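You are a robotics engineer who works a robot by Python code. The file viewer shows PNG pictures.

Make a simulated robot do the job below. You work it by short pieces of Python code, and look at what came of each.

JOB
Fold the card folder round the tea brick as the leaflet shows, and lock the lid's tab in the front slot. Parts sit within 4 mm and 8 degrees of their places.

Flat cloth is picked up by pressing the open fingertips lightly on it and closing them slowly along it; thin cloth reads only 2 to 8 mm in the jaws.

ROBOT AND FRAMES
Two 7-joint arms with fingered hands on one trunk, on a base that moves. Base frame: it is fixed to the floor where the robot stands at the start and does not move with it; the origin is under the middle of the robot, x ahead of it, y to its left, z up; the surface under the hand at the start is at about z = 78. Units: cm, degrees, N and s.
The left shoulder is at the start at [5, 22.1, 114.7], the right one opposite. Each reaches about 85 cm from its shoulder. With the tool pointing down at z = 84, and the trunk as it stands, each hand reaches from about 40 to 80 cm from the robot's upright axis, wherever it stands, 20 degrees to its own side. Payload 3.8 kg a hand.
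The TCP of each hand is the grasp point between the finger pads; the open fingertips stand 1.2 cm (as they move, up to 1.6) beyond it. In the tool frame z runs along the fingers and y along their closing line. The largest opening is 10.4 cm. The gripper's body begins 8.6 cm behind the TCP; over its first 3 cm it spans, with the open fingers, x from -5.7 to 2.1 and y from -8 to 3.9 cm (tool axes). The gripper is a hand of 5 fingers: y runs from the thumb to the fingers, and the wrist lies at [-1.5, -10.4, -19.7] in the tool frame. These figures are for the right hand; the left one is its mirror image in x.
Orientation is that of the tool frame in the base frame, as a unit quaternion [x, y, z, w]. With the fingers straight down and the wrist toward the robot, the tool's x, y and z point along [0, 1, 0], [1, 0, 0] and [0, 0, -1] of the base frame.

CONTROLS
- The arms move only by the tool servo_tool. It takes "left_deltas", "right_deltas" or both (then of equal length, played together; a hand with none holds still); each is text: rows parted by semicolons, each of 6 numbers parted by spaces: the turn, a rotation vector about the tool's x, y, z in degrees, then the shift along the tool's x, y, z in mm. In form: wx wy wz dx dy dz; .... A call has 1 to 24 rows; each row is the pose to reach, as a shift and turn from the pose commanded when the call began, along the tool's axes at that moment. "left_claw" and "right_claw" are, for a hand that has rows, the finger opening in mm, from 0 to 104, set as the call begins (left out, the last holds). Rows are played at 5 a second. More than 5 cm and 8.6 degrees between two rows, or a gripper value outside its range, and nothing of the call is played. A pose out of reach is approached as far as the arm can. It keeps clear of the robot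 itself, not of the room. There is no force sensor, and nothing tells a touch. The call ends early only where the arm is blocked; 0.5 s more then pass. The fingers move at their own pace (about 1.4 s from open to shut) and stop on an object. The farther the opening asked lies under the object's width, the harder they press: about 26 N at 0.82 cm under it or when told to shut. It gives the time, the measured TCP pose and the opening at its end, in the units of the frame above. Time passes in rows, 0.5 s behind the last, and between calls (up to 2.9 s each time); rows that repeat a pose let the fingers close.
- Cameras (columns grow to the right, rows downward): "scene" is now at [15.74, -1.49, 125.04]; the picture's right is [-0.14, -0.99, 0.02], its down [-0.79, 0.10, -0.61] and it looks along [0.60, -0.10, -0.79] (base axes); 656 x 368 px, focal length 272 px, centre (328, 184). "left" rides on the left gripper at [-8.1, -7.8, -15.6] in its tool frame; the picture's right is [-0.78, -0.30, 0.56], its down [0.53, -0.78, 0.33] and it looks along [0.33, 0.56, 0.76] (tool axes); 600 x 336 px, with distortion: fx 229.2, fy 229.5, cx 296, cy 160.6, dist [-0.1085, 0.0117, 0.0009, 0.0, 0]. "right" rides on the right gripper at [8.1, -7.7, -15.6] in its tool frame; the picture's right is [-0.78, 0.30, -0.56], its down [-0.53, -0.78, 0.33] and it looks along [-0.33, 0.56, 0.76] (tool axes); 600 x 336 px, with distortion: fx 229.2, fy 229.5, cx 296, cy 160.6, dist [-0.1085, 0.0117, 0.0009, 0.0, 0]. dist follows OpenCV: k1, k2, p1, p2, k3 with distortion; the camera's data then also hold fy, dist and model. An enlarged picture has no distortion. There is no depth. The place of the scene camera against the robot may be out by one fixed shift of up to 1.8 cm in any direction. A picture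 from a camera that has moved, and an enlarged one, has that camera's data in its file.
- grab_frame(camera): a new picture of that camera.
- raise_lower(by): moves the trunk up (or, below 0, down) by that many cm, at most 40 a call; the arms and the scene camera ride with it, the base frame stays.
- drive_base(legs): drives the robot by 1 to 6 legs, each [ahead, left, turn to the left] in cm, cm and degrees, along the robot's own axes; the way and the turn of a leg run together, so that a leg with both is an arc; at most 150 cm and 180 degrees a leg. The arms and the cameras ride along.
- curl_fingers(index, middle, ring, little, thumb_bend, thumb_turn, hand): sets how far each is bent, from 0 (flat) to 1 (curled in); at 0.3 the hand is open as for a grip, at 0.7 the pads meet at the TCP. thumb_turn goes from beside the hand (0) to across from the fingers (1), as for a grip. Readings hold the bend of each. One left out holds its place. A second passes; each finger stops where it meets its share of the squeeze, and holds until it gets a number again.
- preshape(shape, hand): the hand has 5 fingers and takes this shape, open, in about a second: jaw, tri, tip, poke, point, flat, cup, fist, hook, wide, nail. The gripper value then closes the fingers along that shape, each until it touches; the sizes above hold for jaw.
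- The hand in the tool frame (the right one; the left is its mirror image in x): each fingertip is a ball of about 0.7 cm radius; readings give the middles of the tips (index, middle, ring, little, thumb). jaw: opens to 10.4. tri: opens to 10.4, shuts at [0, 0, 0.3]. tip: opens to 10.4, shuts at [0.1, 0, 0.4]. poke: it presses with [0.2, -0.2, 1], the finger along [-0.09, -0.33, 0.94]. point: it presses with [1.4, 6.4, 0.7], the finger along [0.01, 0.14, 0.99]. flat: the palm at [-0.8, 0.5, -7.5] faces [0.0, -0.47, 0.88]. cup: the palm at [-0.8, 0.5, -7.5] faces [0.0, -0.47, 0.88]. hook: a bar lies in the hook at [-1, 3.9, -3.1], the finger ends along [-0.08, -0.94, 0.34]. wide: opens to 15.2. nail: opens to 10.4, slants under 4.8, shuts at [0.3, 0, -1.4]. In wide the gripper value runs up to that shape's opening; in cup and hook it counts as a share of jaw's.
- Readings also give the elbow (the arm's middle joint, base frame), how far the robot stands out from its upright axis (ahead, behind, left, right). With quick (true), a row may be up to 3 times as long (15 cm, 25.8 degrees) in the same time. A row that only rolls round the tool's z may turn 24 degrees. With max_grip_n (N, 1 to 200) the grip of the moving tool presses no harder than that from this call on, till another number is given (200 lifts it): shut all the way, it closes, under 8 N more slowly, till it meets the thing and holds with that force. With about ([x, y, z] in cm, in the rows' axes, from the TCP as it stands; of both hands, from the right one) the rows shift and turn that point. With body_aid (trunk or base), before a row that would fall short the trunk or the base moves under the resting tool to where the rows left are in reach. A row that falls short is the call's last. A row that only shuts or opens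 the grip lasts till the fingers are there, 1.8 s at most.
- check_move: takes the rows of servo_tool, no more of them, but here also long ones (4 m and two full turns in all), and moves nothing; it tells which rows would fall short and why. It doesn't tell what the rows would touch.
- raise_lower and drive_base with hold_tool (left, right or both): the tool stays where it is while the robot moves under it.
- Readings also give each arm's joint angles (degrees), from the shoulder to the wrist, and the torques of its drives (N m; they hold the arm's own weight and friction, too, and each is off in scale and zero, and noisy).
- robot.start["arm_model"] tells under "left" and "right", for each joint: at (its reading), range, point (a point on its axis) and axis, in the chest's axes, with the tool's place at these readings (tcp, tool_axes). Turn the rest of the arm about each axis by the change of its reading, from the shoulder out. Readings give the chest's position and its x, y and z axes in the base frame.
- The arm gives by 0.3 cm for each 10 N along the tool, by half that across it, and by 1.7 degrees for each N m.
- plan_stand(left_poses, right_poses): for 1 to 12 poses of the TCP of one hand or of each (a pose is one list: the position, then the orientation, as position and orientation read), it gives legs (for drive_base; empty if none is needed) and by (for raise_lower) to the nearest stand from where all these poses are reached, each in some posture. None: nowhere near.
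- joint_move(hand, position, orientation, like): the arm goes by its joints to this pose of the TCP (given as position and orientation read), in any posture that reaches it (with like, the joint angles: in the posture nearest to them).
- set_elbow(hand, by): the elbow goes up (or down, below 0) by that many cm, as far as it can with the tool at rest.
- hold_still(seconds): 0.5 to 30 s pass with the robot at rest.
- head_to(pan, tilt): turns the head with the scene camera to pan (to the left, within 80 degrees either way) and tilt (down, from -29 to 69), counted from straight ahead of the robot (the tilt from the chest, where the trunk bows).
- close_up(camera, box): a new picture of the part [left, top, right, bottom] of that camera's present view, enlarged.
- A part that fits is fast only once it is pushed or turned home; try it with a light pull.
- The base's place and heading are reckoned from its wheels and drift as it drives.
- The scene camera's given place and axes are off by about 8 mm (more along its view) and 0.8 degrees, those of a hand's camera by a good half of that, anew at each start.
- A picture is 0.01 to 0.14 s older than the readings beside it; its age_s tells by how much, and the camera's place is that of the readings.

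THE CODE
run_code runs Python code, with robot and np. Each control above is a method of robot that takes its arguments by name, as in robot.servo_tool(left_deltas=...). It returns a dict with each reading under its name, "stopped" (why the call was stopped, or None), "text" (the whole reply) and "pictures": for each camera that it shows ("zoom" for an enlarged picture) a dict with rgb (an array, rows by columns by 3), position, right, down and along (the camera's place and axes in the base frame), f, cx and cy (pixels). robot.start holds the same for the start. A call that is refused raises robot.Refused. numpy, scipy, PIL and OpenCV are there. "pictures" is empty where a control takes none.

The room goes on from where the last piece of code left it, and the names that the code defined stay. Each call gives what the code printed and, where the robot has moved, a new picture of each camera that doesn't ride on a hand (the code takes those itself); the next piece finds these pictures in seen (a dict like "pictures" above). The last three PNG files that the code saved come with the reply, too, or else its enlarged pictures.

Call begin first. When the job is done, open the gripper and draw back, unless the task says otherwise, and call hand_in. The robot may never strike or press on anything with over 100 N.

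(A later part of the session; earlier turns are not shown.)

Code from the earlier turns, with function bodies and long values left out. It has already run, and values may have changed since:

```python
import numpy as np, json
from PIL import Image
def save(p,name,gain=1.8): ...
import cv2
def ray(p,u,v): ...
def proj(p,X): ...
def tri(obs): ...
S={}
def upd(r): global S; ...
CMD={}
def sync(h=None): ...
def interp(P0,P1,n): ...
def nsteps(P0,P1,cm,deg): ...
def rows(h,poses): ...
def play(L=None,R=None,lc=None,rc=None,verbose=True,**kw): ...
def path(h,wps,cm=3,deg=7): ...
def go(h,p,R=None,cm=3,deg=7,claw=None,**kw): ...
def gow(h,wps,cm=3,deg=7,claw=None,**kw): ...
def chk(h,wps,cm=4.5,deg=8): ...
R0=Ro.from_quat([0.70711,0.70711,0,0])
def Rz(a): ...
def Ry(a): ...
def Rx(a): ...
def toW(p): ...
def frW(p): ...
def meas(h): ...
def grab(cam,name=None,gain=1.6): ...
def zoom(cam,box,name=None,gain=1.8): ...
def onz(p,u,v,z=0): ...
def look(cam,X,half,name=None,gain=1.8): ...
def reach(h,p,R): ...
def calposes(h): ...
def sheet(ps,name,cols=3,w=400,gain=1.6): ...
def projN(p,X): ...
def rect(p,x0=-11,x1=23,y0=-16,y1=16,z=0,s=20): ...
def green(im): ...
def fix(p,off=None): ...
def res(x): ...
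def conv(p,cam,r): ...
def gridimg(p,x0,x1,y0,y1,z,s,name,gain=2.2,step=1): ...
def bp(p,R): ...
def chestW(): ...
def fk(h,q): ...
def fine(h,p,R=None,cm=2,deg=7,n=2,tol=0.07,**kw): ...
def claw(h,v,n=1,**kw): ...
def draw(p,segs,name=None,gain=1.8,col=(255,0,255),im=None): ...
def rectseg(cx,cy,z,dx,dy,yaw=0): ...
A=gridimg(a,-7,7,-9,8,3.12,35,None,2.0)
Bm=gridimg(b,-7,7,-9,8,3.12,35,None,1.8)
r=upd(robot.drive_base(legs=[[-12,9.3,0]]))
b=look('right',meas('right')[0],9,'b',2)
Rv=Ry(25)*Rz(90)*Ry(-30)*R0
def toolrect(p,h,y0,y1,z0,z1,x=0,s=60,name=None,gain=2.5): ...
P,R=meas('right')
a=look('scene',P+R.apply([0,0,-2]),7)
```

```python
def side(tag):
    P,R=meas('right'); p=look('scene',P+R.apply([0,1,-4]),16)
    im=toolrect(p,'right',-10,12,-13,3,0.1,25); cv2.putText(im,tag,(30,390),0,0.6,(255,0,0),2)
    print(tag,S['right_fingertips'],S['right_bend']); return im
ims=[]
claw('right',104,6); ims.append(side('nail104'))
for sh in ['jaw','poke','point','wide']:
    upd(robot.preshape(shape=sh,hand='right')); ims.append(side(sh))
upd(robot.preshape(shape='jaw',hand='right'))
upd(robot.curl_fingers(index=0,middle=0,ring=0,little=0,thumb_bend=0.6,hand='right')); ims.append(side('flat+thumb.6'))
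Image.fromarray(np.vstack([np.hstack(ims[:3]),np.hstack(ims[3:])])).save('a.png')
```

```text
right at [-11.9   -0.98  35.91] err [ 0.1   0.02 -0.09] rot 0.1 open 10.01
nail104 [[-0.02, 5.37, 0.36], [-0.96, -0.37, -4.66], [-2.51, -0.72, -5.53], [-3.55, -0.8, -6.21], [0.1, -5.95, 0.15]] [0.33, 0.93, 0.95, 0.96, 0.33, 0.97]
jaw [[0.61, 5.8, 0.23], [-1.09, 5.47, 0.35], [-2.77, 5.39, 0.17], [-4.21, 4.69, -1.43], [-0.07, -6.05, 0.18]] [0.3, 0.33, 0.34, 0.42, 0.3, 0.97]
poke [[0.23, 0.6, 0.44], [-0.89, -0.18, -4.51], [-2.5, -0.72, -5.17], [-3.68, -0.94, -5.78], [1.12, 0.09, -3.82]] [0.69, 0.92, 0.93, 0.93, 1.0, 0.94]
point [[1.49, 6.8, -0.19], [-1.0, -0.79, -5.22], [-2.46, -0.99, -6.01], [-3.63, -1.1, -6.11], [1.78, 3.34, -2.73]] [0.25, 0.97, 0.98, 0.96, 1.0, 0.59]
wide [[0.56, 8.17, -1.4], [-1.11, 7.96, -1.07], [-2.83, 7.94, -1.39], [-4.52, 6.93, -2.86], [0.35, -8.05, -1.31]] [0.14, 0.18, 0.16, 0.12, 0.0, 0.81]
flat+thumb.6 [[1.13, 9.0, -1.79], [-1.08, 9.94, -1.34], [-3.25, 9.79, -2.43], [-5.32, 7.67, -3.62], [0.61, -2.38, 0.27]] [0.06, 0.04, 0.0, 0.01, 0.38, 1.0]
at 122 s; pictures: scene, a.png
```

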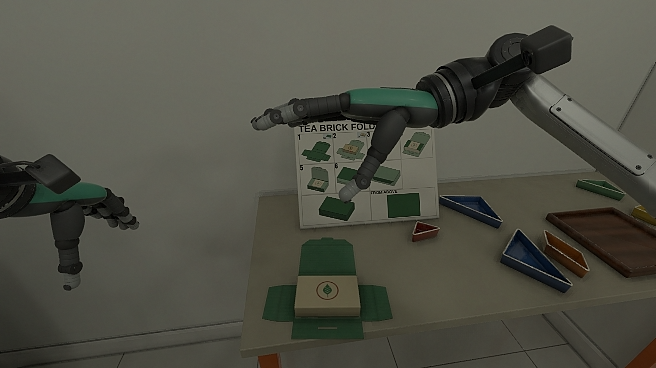

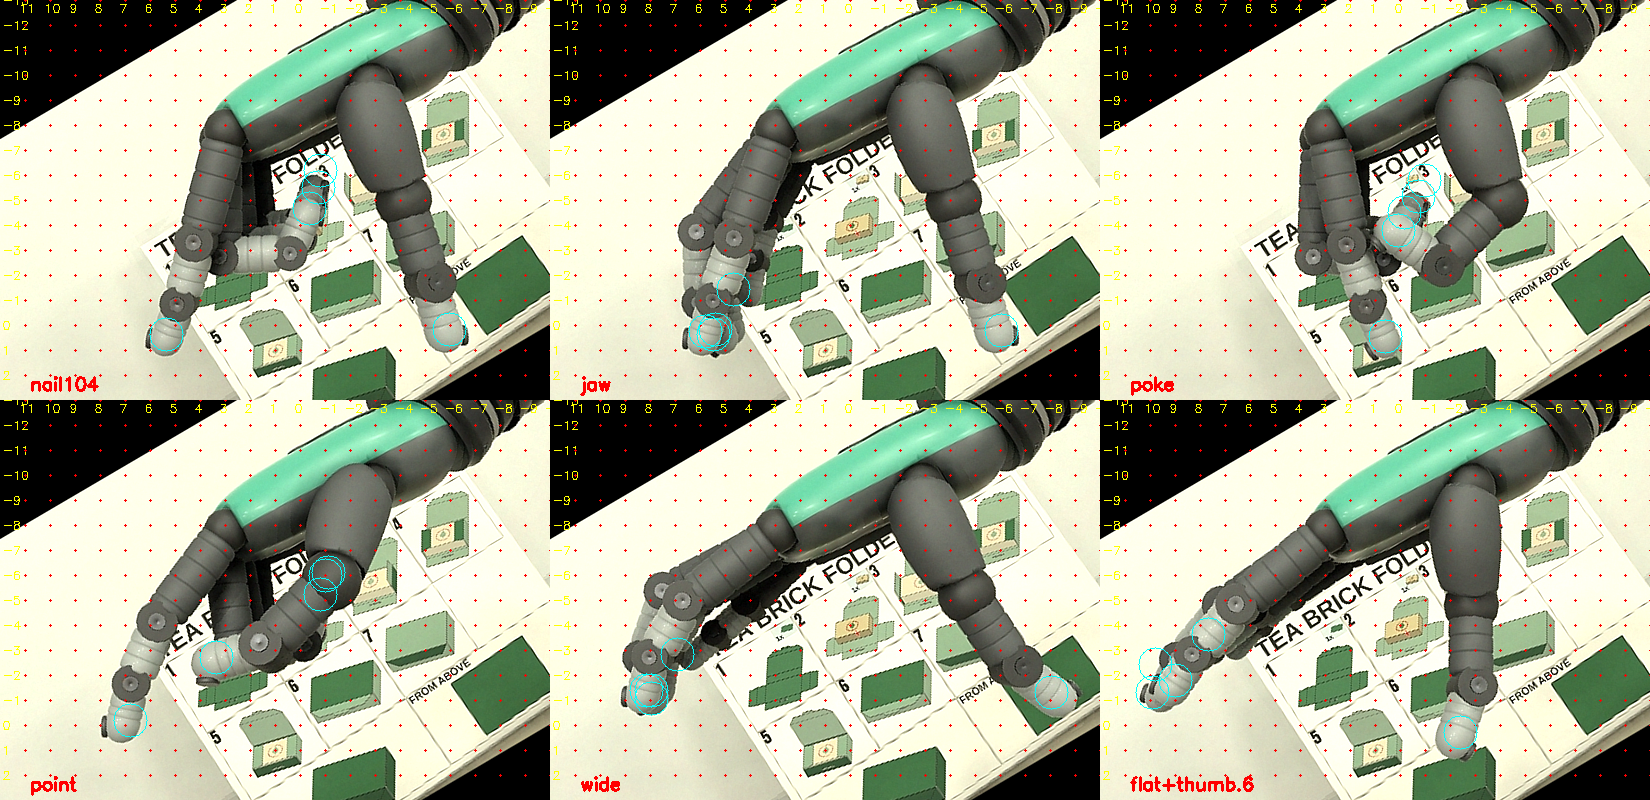

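```python
ims=[]
for tb in [0.6,0.7,0.8]:
    upd(robot.curl_fingers(index=0,middle=0,ring=0,little=0,thumb_bend=tb,thumb_turn=1,hand='right')); upd(robot.hold_still(seconds=1))
    P,R=meas('right'); t=np.array(S['right_fingertips'][4]); p=look('scene',P+R.apply(t+[0,0,-1]),6.5)
    ims.append(toolrect(p,'right',-5,3,-4,2,t[0],65)); print(tb,S['right_fingertips'],S['right_bend'])
Image.fromarray(np.hstack(ims)).save('a.png')
b=look('right',P+R.apply(t),4,'b',2)
```

```text
0.6 [[1.18, 9.54, -2.47], [-1.03, 10.52, -1.94], [-3.32, 9.73, -2.38], [-5.32, 7.67, -3.62], [0.37, -3.32, 0.65]] [0.0, 0.0, 0.01, 0.01, 0.32, 1.0]
0.7 [[1.18, 9.54, -2.47], [-1.03, 10.52, -1.94], [-3.32, 9.73, -2.38], [-5.32, 7.67, -3.62], [-0.1, -1.65, 0.57]] [0.0, 0.0, 0.01, 0.01, 0.32, 1.0]
0.8 [[1.18, 9.54, -2.47], [-1.03, 10.52, -1.94], [-3.32, 9.73, -2.38], [-5.26, 7.6, -3.54], [0.34, 0.47, -0.15]] [0.0, 0.0, 0.01, 0.0, 0.83, 0.84]
at 128 s; pictures: scene, a.png, b.png
```

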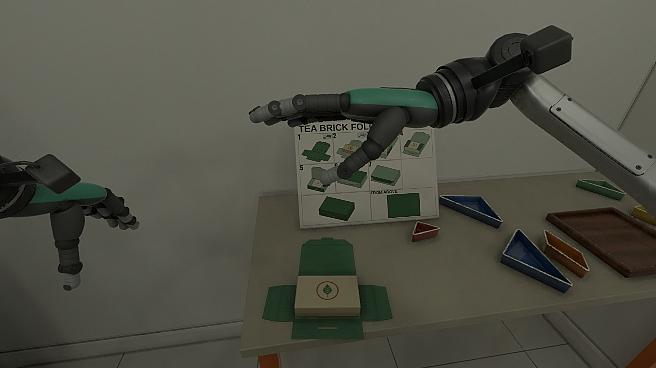

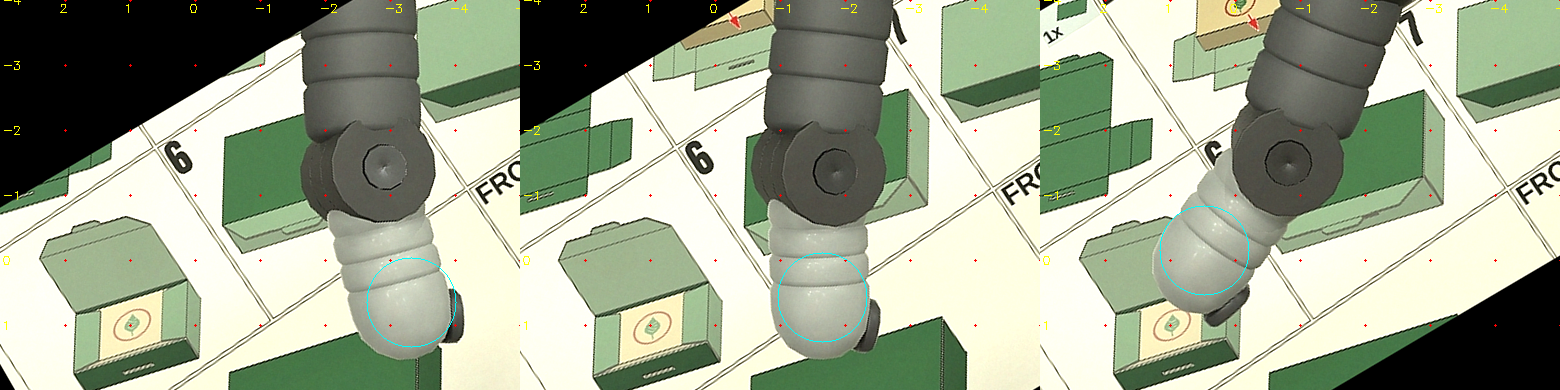

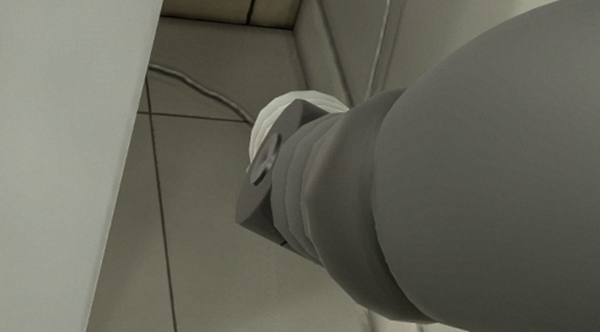

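```python
upd(robot.preshape(shape='nail',hand='right')); claw('right',20,10); print(S['right_fingertips'],S['right_bend'])
ims=[]
upd(robot.curl_fingers(index=1,hand='right')); upd(robot.hold_still(seconds=1)); print(S['right_fingertips'],S['right_bend'])
P,R=meas('right'); p=look('scene',P+R.apply([0,0,-2]),8); toolrect(p,'right',-6,6,-6,1,0.2,80,'a');
```

```text
right at [-11.9   -0.98  35.91] err [ 0.1   0.02 -0.09] rot 0.1 open 1.97
[[0.25, 1.68, -1.47], [-0.83, -0.46, -4.73], [-2.52, -0.61, -5.53], [-3.71, -0.82, -6.2], [0.35, -1.86, -1.54]] [0.72, 0.93, 0.95, 0.96, 0.5, 1.0]
[[0.56, -0.83, -5.56], [-0.83, -0.46, -4.73], [-2.52, -0.61, -5.53], [-3.59, -0.79, -6.19], [0.2, -1.83, -1.49]] [0.99, 0.93, 0.95, 0.96, 0.5, 1.0]
at 135 s; pictures: scene, a.png
```

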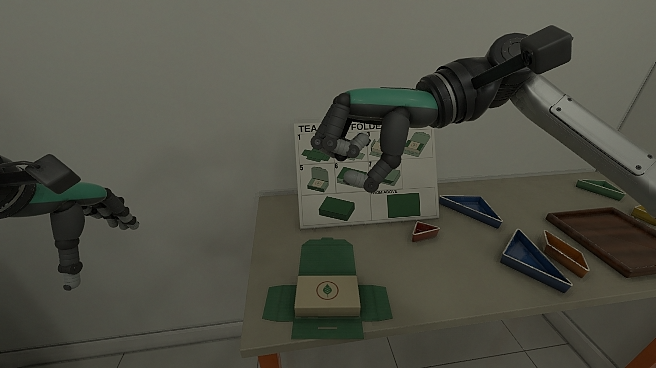

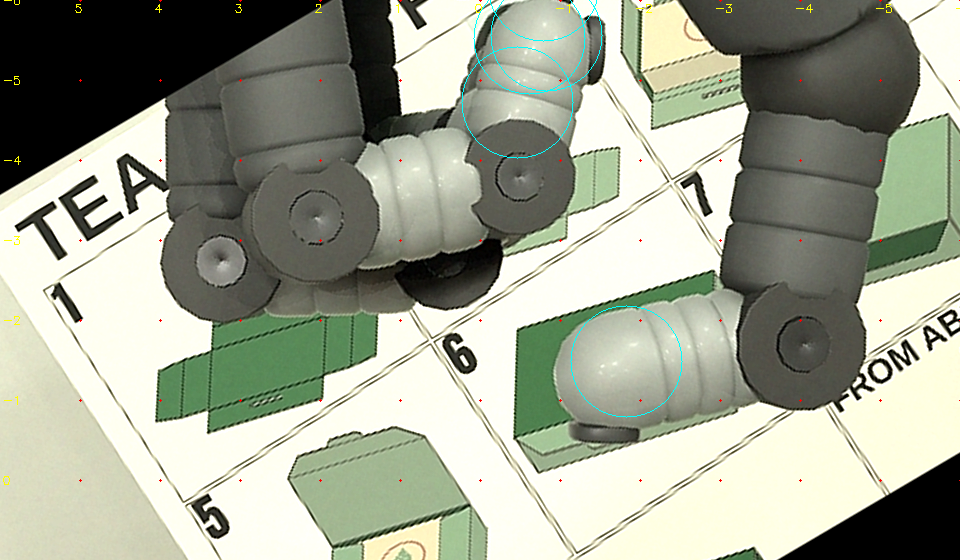

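```python
upd(robot.head_to(pan=0,tilt=42))
RR=Rz(90)*R0
gow('right',[([-6,-14,18],RR),([-0.1,-13.4,5],RR)])
upd(robot.preshape(shape='poke',hand='left')); upd(robot.hold_still(seconds=1.5)); print(S['left_fingertips'])
RL=Rz(-60)*R0
gow('left',[([-2,12,14],RL),([0,3,6],RL)])
def tips(h):
    P,R=meas(h); return P+R.apply(np.array(S[h+'_fingertips']))
a=look('scene',[0,-4,1],20,'a',2.2)
gridimg(look('scene',[0,-10,0],10),-9,6,-17,-4,0.12,50,'b');
```

```text
right at [ -0.24 -13.33   4.92] err [-0.14  0.07 -0.08] rot 0.1 open 2.99
[[-0.19, 0.12, 0.32], [0.91, -0.47, -4.7], [2.54, -0.75, -5.47], [3.64, -0.91, -6.16], [-0.61, -0.33, -4.08]]
left at [0.12 2.98 5.96] err [ 0.12 -0.02 -0.04] rot 0.4 open 0.0
at 146 s; pictures: scene, a.png, b.png
```

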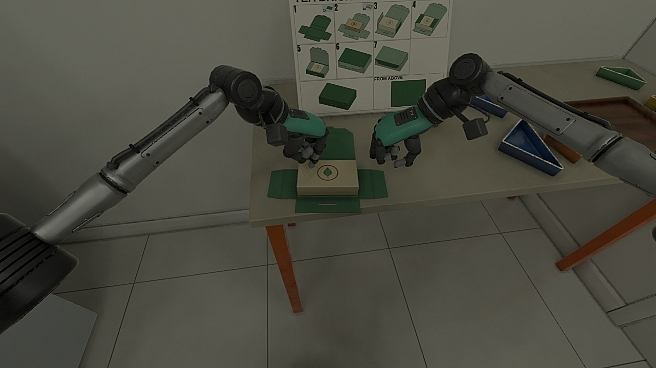

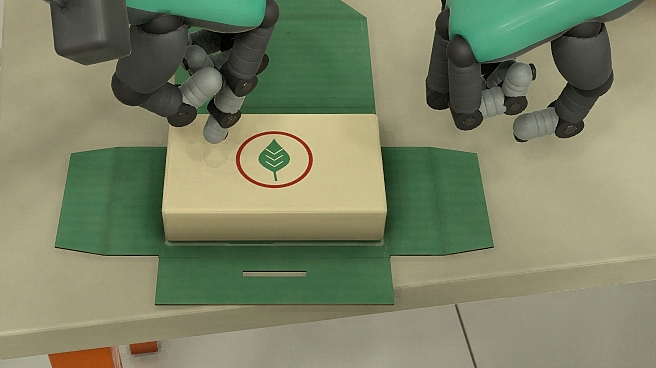

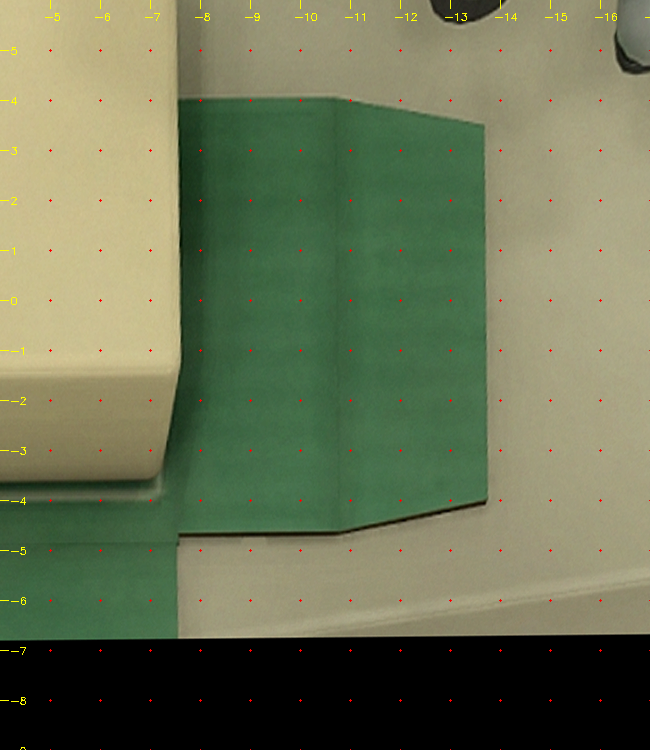

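```python
def torq(h,n=6):
    T=[]
    for i in range(n):
        upd(robot.grab_frame(camera='left')); T.append(S[h+'_joint torques'])
    return np.mean(T,0)
def force(h,dT,pt=None):
    P,R,J=fk(h,S[h+'_joint angles']); pt=P if pt is None else pt
    A=np.array([np.cross(a,(pt-o)/100) for o,a in J]); w=1/np.array([.5,.5,.3,.3,.1,.1,.1])
    return -np.linalg.lstsq(A*w[:,None],dT*w,rcond=None)[0]
def step(h,d,n=1,cm=0.3,**kw):
    return go(h,CMD[h][0]+np.array(d,float),cm=cm,verbose=False,**kw)
fine('left',[0,3,4.7],RL,cm=0.7)
T0=torq('left'); print(T0,torq('left'))
for i in range(5):
    step('left',[0,0,-0.15]); print(CMD['left'][0],meas('left')[0],S['left_fingertips'][0],force('left',torq('left')-T0))
```

```text
left at [-0.11  3.06  4.82] err [-0.11  0.06  0.12] rot 0.5 open 0.0
[15.24 -0.23  6.05  5.18  0.1   0.75  0.02] [15.24 -0.23  6.05  5.18  0.1   0.75  0.02]
[0.   3.   4.55] [-0.04  3.03  4.53] [-0.19, 0.12, 0.32] [-0.23  0.44 -0.19]
[0.  3.  4.4] [0.02 2.84 4.43] [-0.19, 0.12, 0.32] [-0.16  0.09 -0.71]
[0.   3.   4.25] [-0.05  2.97  4.36] [-0.19, 0.12, 0.32] [ 0.11  0.47 -0.35]
[0.  3.  4.1] [-0.    2.95  4.31] [-0.21, -0.07, 0.29] [0.06 0.67 2.13]
[0.   3.   3.95] [-0.02  3.03  4.22] [-0.28, 0.01, 0.27] [1.17 0.72 4.21]
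at 151 s; pictures: scene
```

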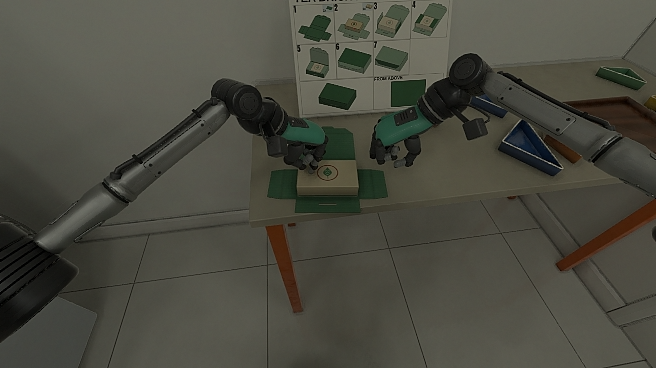

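```python
def torq(h): return np.array(S[h+'_joint torques'])
step('left',[0,0,-0.1])
fine('right',[-0.1,-13.15,0.2],RR,cm=1)
T1=torq('right')
for i in range(7):
    step('right',[0,0,-0.15]); F=force('right',torq('right')-T1); print(CMD['right'][0],meas('right')[0],S['right_fingertips'][4],F)
    if F[2]>2.5: break
a=look('scene',[0,-13,0],5,'a',2.4); b=look('right',[0,-13,0],5,'b',2)
```

```text
right at [ -0.05 -13.16   0.1 ] err [ 0.05 -0.01 -0.1 ] rot 0.3 open 2.99
[ -0.1  -13.15   0.05] [ -0.   -13.14  -0.1 ] [0.2, -1.83, -1.49] [-0.54 -0.28  0.87]
[ -0.1  -13.15  -0.1 ] [  0.01 -13.16  -0.24] [0.2, -1.83, -1.49] [ 0.01  0.33 -0.5 ]
[ -0.1  -13.15  -0.25] [ -0.03 -13.17  -0.28] [0.2, -1.83, -1.49] [-0.34 -0.31  1.12]
[ -0.1  -13.15  -0.4 ] [  0.11 -13.21  -0.37] [0.2, -1.83, -1.49] [-0.14 -0.64  1.  ]
[ -0.1  -13.15  -0.55] [ -0.04 -13.21  -0.53] [0.2, -1.83, -1.49] [ 0.02 -0.46  0.92]
[ -0.1  -13.15  -0.7 ] [ -0.   -13.15  -0.67] [0.27, -1.74, -1.56] [-0.14 -0.64  1.79]
[ -0.1  -13.15  -0.85] [ -0.02 -13.15  -0.71] [0.18, -1.83, -1.65] [ 0.32 -1.27  4.49]
at 158 s; pictures: scene, a.png, b.png
```

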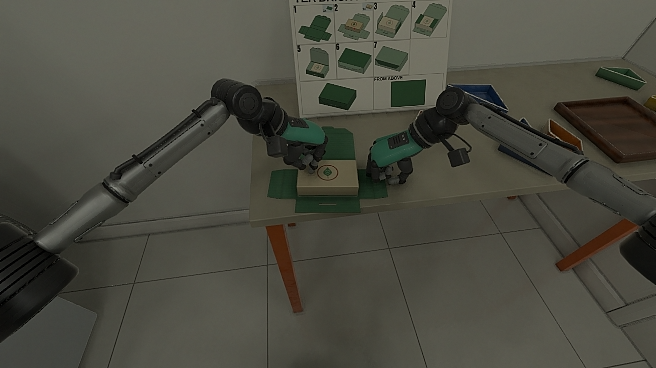

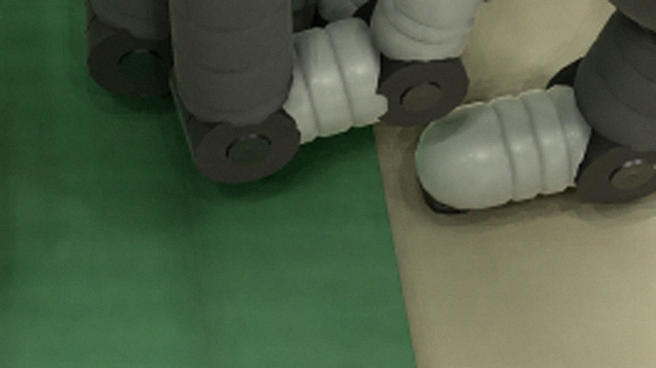

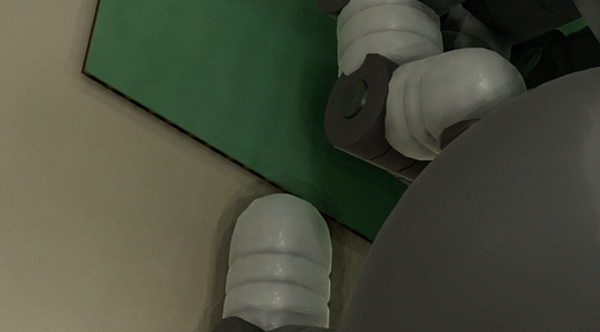

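```python
step('right',[0,0,0.1])
ims=[]
for i in range(6):
    step('right',[0,0.2,0]); F=force('right',torq('right')-T1); print(CMD['right'][0],meas('right')[0],S['right_fingertips'][4],F)
    ims.append(look('scene',[-1,-13,0],5))
    if F[1]<-6: break
sheet(ims,'a',3,480,2.4); b=look('right',[0,-13,0],5,'b',2)
```

```text
[ -0.1  -12.95  -0.75] [  0.01 -12.98  -0.84] [0.18, -1.83, -1.65] [-0.01 -1.31  3.37]
[ -0.1  -12.75  -0.75] [ -0.02 -12.73  -0.72] [0.18, -1.83, -1.65] [ 0.03 -1.2   3.23]
[ -0.1  -12.55  -0.75] [ -0.05 -12.7   -0.81] [0.27, -1.82, -1.58] [-0.93 -1.81  3.85]
[ -0.1  -12.35  -0.75] [ -0.05 -12.35  -0.7 ] [0.26, -1.88, -1.45] [-0.76 -3.49  3.31]
[ -0.1  -12.15  -0.75] [ -0.11 -12.38  -0.64] [0.26, -1.88, -1.45] [-0.37 -5.36  4.29]
[ -0.1  -11.95  -0.75] [ -0.03 -12.2   -0.62] [0.26, -1.88, -1.45] [-0.36 -6.28  4.45]
at 162 s; pictures: scene, a.png, b.png
```

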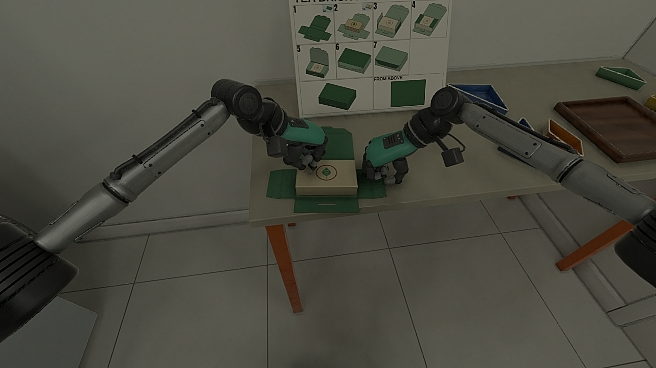

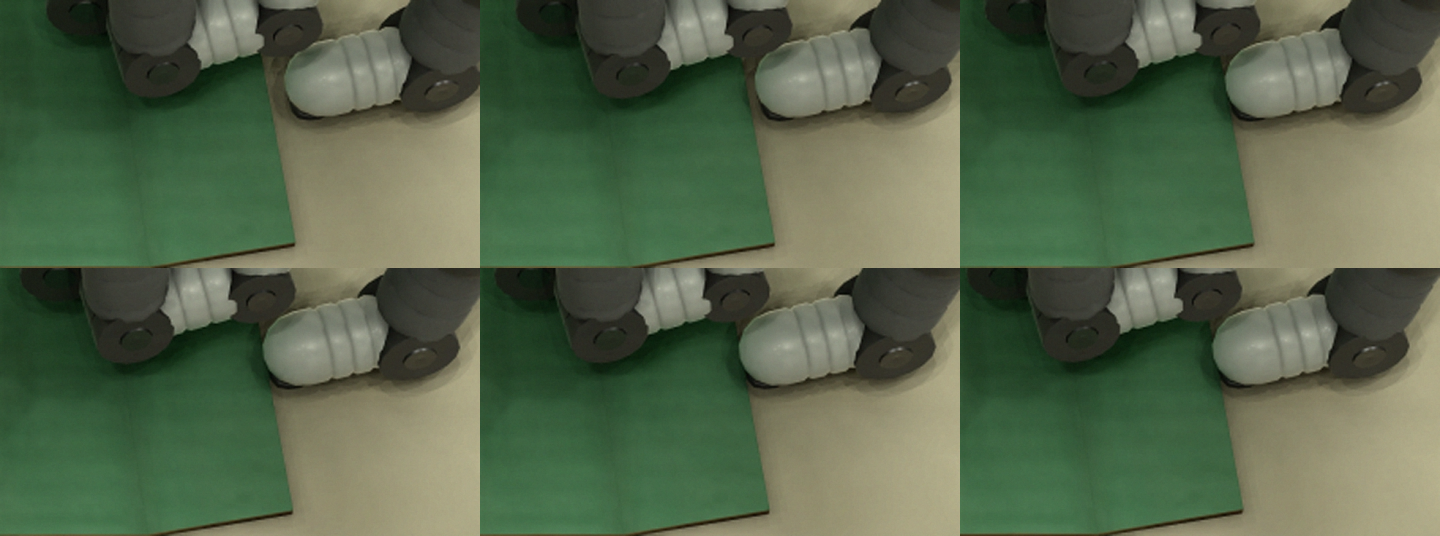

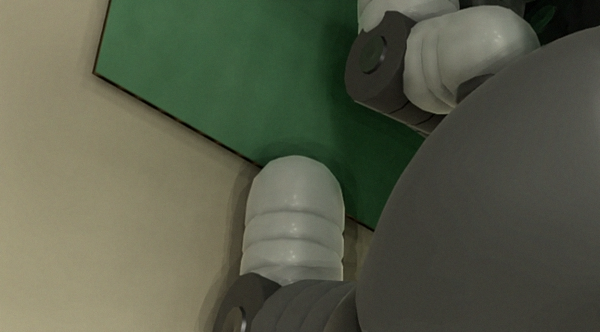

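```python
ims=[]
for i in range(6):
    step('right',[0,0.0 if i<3 else 0.08,0.2 if i<3 else 0.35]); F=force('right',torq('right')-T1); print(CMD['right'][0],meas('right')[0],S['right_fingertips'][4],F)
    ims.append(look('scene',[-1,-11,0],7))
sheet(ims,'a',3,480,2.4); b=look('right',[0,-13,1],7,'b',2)
```

```text
[ -0.1  -11.95  -0.55] [  0.03 -12.16  -0.62] [0.27, -1.84, -1.43] [-0.1  -4.79  2.42]
[ -0.1  -11.95  -0.35] [ -0.01 -12.11  -0.68] [0.27, -1.84, -1.43] [-0.82 -3.56  0.54]
[ -0.1  -11.95  -0.15] [  0.03 -12.07  -0.28] [0.31, -1.98, -1.39] [-0.33 -3.68  0.63]
[ -0.1  -11.87   0.2 ] [  0.01 -12.09  -0.02] [0.29, -1.89, -1.45] [-0.19 -3.16  0.23]
[ -0.1  -11.79   0.55] [  0.06 -11.78   0.43] [0.3, -1.89, -1.47] [ 0.   -1.   -0.07]
[ -0.1  -11.71   0.9 ] [  0.   -11.74   0.7 ] [0.32, -1.77, -1.54] [ 0.04  0.14 -0.2 ]
at 167 s; pictures: scene, a.png, b.png
```

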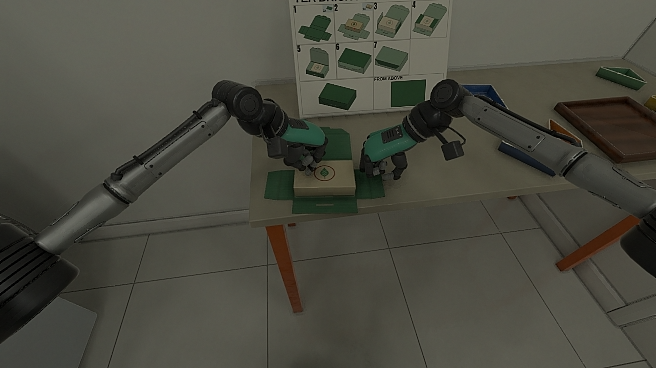

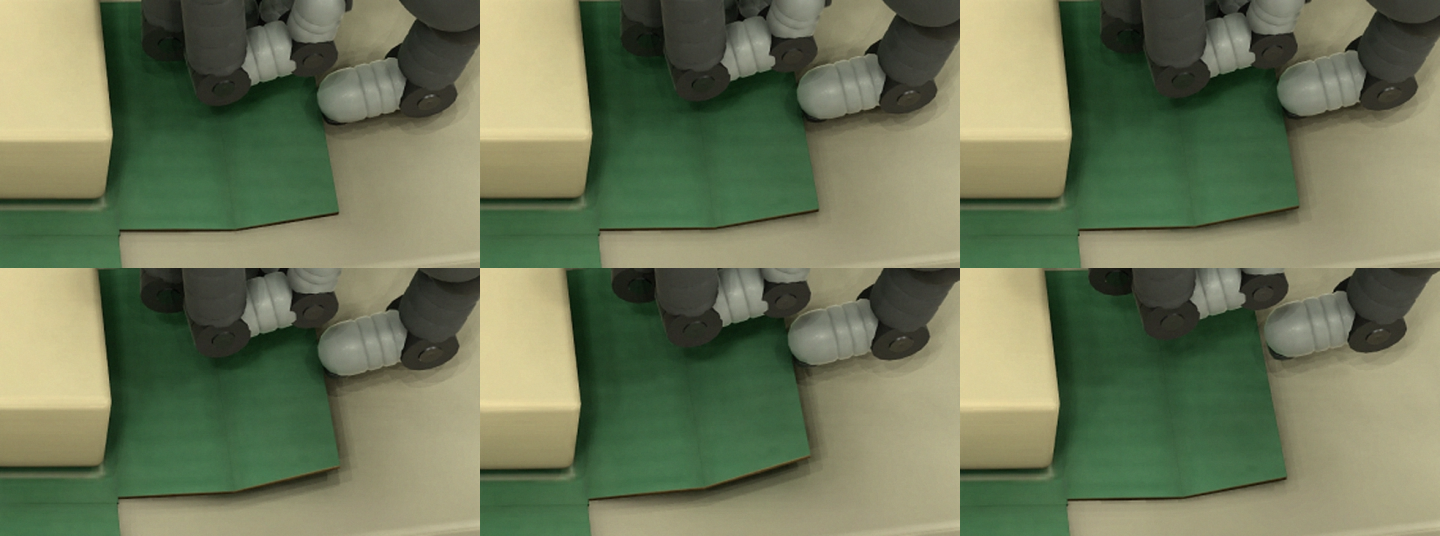

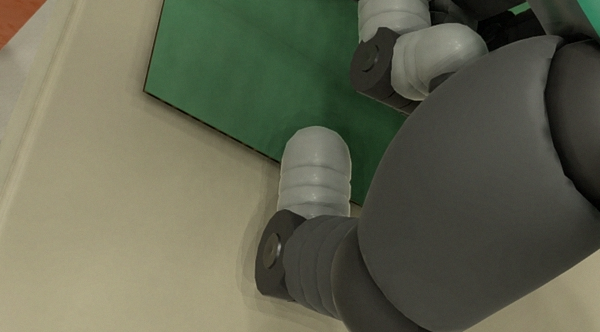

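```python
step('right',[0,-1.2,0.3],cm=0.6)
print(force('left',torq('left')-T0),meas('left')[0],CMD['left'][0],S['left_fingertips'][0])
p=look('scene',[-2,-1,0],16); gridimg(p,-10,6,-16,15,0.12,36,'a');
```

```text
[0.31 0.06 0.09] [0.   3.01 3.93] [0.   3.   3.85] [-0.32, -0.61, -0.05]
at 168 s; pictures: scene, a.png
```

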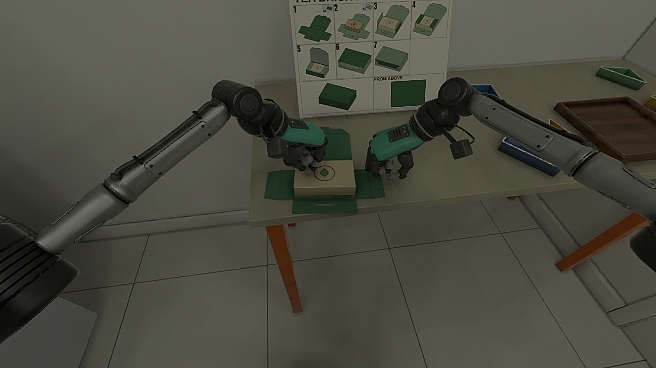

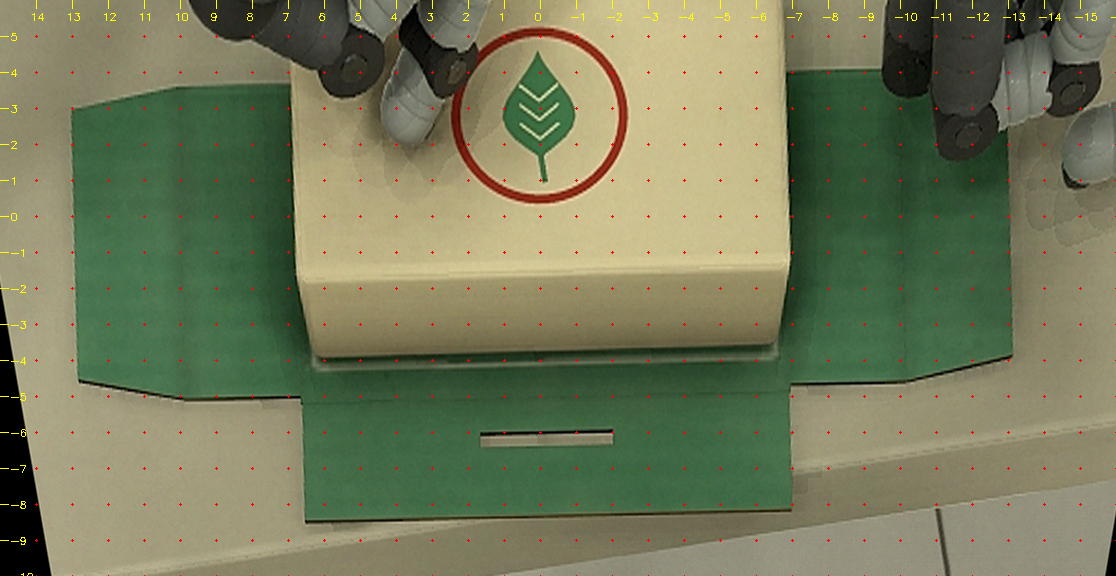

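```python
sync('left'); gow('left',[([0,3,8],RL),([-0.6,13,8],Rz(-90)*R0)],cm=2)
upd(robot.preshape(shape='nail',hand='left')); claw('left',20,12)
upd(robot.curl_fingers(index=1,hand='left')); upd(robot.hold_still(seconds=1)); print(S['left_fingertips'],S['right_fingertips'])
CARD=[np.array([-0.05,-0.06,0]),1.5]
def cw(p): return CARD[0]+Rz(CARD[1]).apply(np.array(p,float))
def wc(p): return Rz(-CARD[1]).apply(np.array(p,float)-CARD[0])
SG={'left':1,'right':-1}
NAIL={'left':np.array([-0.25,-1.25,-0.62]),'right':np.array([0.25,-1.25,-0.62])}
def npose(h,d,z,tilt=0,x=-0.4):
    s=SG[h]; R=Rz(CARD[1])*Rz(-90*s)*Ry(-tilt)*R0
    return cw([x,s*d,z])-R.apply(NAIL[h]),R
TB={}
for h in('left','right'):
    fine(h,*npose(h,13.5,0.6),cm=1.5); TB[h]=torq(h)
    for i in range(8):
        step(h,[0,0,-0.15]); F=force(h,torq(h)-TB[h]); print(CMD[h][0],meas(h)[0],S[h+'_fingertips'][4],F)
        if F[2]>1.6: break
a=look('scene',[0,0,0],18,'a',2.4)
```

```text
left at [-0.47 12.91  8.01] err [ 0.13 -0.09  0.01] rot 0.4 open 0.0
left at [-0.49 12.87  8.12] err [ 0.11 -0.13  0.12] rot 0.2 open 2.0
[[-0.54, -0.77, -5.65], [0.91, -0.47, -4.7], [2.54, -0.75, -5.47], [3.57, -0.83, -6.28], [-0.24, -1.83, -1.55]] [[0.62, -0.45, -5.81], [-0.83, -0.46, -4.73], [-2.52, -0.61, -5.53], [-3.59, -0.79, -6.19], [0.32, -1.77, -1.54]]
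left at [-0.73 12.34  0.01] err [-0.2   0.16  0.03] rot 0.4 open 2.91
[-0.52 12.18 -0.17] [-0.59 12.29 -0.23] [-0.24, -1.83, -1.55] [-0.79  0.11  1.29]
[-0.52 12.18 -0.32] [-0.61 12.44 -0.35] [-0.24, -1.83, -1.55] [-0.56  0.99  2.7 ]
right at [  0.21 -12.33  -0.07] err [ 0.09 -0.02 -0.05] rot 0.3 open 3.01
[  0.12 -12.31  -0.17] [  0.13 -12.38  -0.11] [0.32, -1.77, -1.54] [ 0.33  0.27 -0.32]
[  0.12 -12.31  -0.32] [  0.13 -12.21  -0.29] [0.32, -1.77, -1.54] [0.15 0.07 0.26]
[  0.12 -12.31  -0.47] [  0.18 -12.37  -0.5 ] [0.32, -1.77, -1.54] [ 0.06  0.02 -0.12]
[  0.12 -12.31  -0.62] [  0.06 -12.32  -0.68] [0.32, -1.77, -1.54] [ 0.26  0.47 -0.9 ]
[  0.12 -12.31  -0.77] [  0.21 -12.34  -0.67] [0.32, -1.77, -1.54] [0.13 0.17 0.1 ]
[  0.12 -12.31  -0.92] [  0.23 -12.33  -0.71] [0.32, -1.77, -1.54] [-0.36 -0.51  2.07]
at 186 s; pictures: scene, a.png
```

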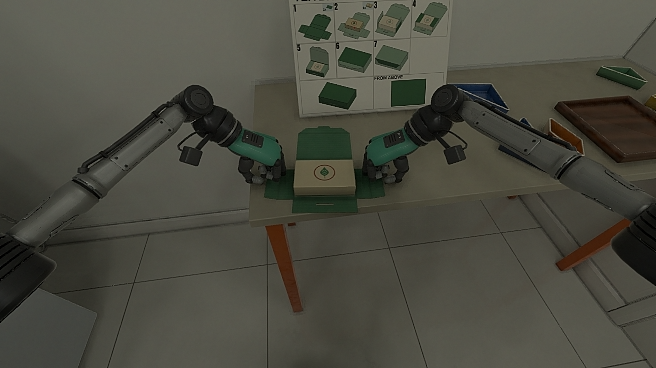

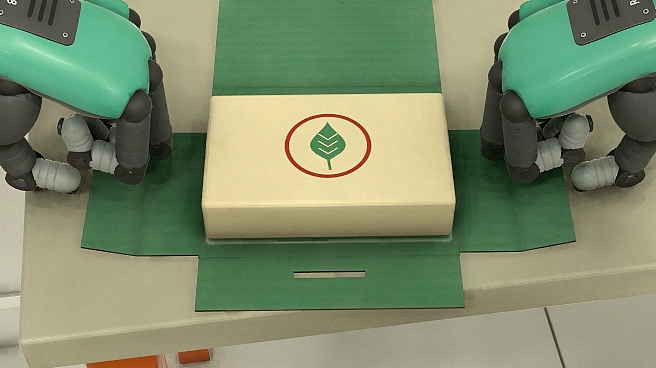

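```python
h='left'
for i in range(4):
    step(h,[0,0,-0.15]); F=force(h,torq(h)-TB[h]); print(CMD[h][0],meas(h)[0],S[h+'_fingertips'][4],F)
    if F[2]>4.5: break
a=look('scene',[-1,13,0],4,'a',2.4)
```

```text
[-0.52 12.18 -0.47] [-0.68 12.38 -0.46] [-0.24, -1.83, -1.55] [-0.35  0.08  0.6 ]
[-0.52 12.18 -0.62] [-0.64 12.51 -0.47] [-0.24, -1.83, -1.55] [-0.62  0.5   1.73]
[-0.52 12.18 -0.77] [-0.49 12.37 -0.71] [-0.24, -1.83, -1.55] [-0.45 -0.13  1.04]
[-0.52 12.18 -0.92] [-0.57 12.47 -0.78] [-0.19, -1.79, -1.67] [-0.57  0.27  2.39]
at 188 s; pictures: scene, a.png
```

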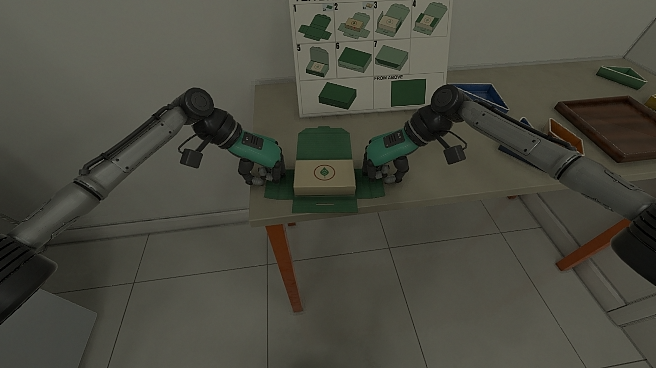

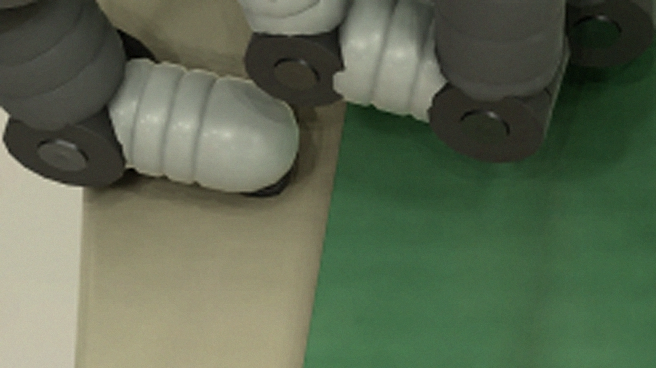

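```python
def step2(dl,dr,cm=0.3,**kw):
    Pl=(CMD['left'][0]+Rz(CARD[1]).apply(np.array(dl,float)),CMD['left'][1]); Pr=(CMD['right'][0]+Rz(CARD[1]).apply(np.array(dr,float)),CMD['right'][1])
    n=max(nsteps(CMD['left'],Pl,cm,7),nsteps(CMD['right'],Pr,cm,7))
    return play(L=interp(CMD['left'],Pl,n),R=interp(CMD['right'],Pr,n),verbose=False,**kw)
def nailnow(h):
    P,R=meas(h); return wc(P+R.apply(np.array(S[h+'_fingertips'][4])+[0,0.58,0.9]))
def rep():
    print(' | '.join('%s nail %s F %s'%(h[0],nailnow(h),np.round(force(h,torq(h)-TB[h]),1)) for h in('left','right')))
step2([0,-0.65,0.05],[0,0.45,0.05]); rep()
for i in range(4):
    step2([0,-0.12,0],[0,0.12,0]); rep()
    if force('left',torq('left')-TB['left'])[1]-force('right',torq('right')-TB['right'])[1]>8: break
a=look('scene',[0,0,0],18,'a',2.4)
```

```text
l nail [-0.4  13.29 -0.18] F [-0.5  1.3  2. ] | r nail [ -0.43 -13.02  -0.2 ] F [-0.  -0.2  0.7]
l nail [-0.4  13.26 -0.16] F [-0.5  2.4  2.3] | r nail [ -0.41 -12.96  -0.21] F [ 0.2 -1.5  2.8]
l nail [-0.4  13.06 -0.09] F [-0.7  4.3  2.2] | r nail [ -0.52 -13.08  -0.35] F [ 1.  -3.1  3.2]
l nail [-0.35 12.99 -0.32] F [0.4 6.7 4.2] | r nail [ -0.49 -13.09  -0.2 ] F [ 0.1 -4.2  2.9]
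at 190 s; pictures: scene, a.png
```

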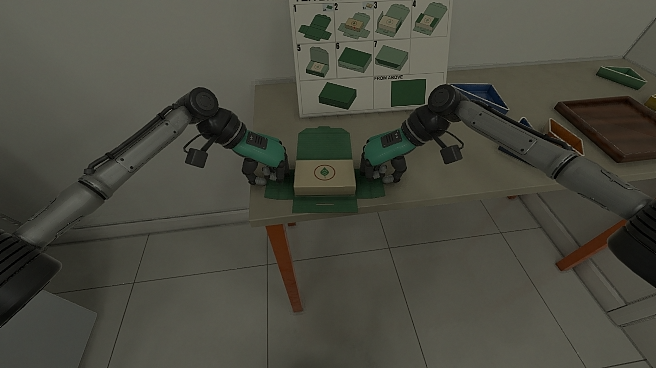

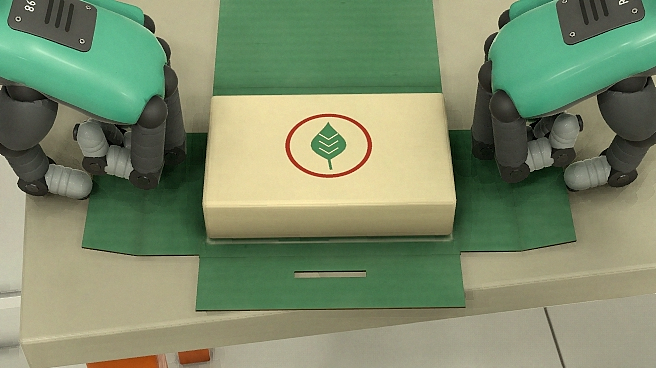

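```python
ims=[]; prev=(0,0)
for adv,hh in [(0,0.45),(0.05,0.85),(0.17,1.25),(0.36,1.65),(0.62,2.05),(1.0,2.45)]:
    d=(adv-prev[0],hh-prev[1]); prev=(adv,hh)
    step2([0,-d[0],d[1]],[0,d[0],d[1]],cm=0.25); rep()
    ims.append(look('scene',[-1,0,1],17))
sheet(ims,'a',2,656,2.4)
```

```text
l nail [-0.49 13.    0.17] F [-0.4  5.   2.3] | r nail [ -0.33 -13.1    0.07] F [ 0.7 -3.2 -0.9]
l nail [-0.46 12.85  0.6 ] F [-0.4  5.   0.8] | r nail [ -0.46 -13.13   0.57] F [ 0.1 -3.6 -0.5]
l nail [-0.41 12.76  0.98] F [-0.5  5.4  2.3] | r nail [ -0.49 -13.08   0.86] F [ 0.8 -4.3 -0.7]
l nail [-0.58 12.75  1.32] F [-0.8  6.9  2.4] | r nail [ -0.46 -12.94   1.3 ] F [ 0.3 -5.9 -0. ]
l nail [-0.56 12.33  1.64] F [-1.1  4.3  3. ] | r nail [ -0.42 -12.41   1.77] F [ 0.  -4.1  1.6]
l nail [-0.52 11.82  2.15] F [-0.8  3.6  3.1] | r nail [ -0.3  -11.87   2.09] F [-0.8 -2.8  1.6]
at 195 s; pictures: scene, a.png
```

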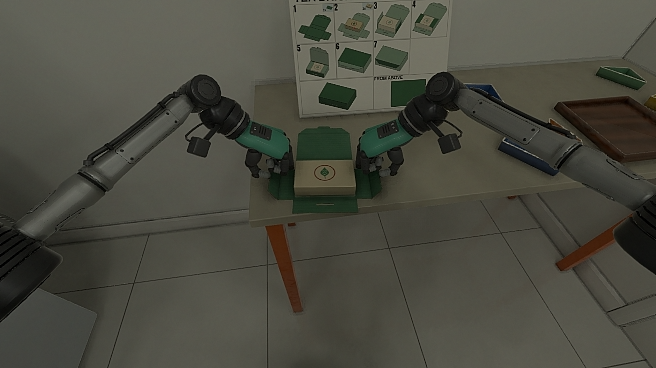

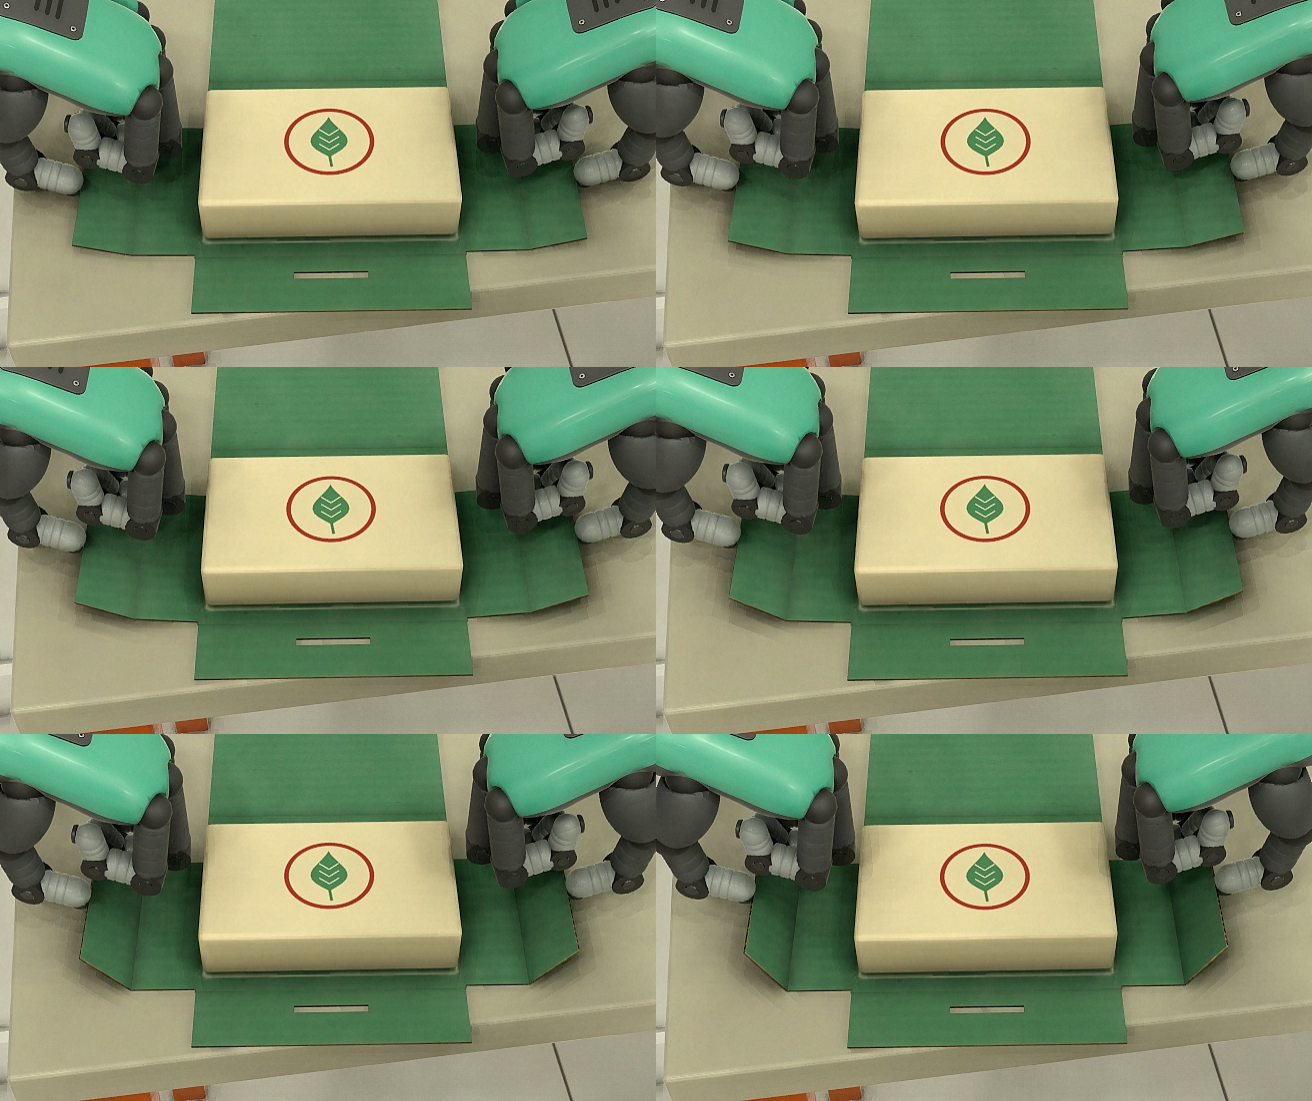

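```python
ims=[]
for d in [(0.35,0.22),(0.35,0.16)]:
    step2([0,-d[0],d[1]],[0,d[0],d[1]],cm=0.25); rep()
ims.append(look('scene',[-1,0,1],17))
for d in [(-0.6,-0.1),(-0.8,-0.2),(-1.2,-0.2)]:
    step2([0,-d[0],d[1]],[0,d[0],d[1]],cm=0.3); rep()
    ims.append(look('scene',[-1,0,1],17))
sheet(ims,'a',2,656,2.4)
```

```text
l nail [-0.45 11.32  2.54] F [-0.7  0.6  1. ] | r nail [ -0.27 -11.31   2.39] F [-0.1  0.4 -0.6]
l nail [-0.4  10.95  2.58] F [-0.7  1.   1.5] | r nail [ -0.48 -11.06   2.69] F [-0.2  0.3 -0.1]
l nail [-0.47 11.49  2.54] F [-0.6  0.2  0.8] | r nail [ -0.39 -11.73   2.61] F [-0.   0.5 -0.9]
l nail [-0.3  12.25  2.4 ] F [-0.2  0.5  1.5] | r nail [ -0.38 -12.37   2.43] F [ 0.1  0.6 -0.6]
l nail [-0.46 13.54  2.14] F [-0.6  0.   1. ] | r nail [ -0.36 -13.72   2.18] F [ 0.1  0.6 -0.6]
at 200 s; pictures: scene, a.png
```

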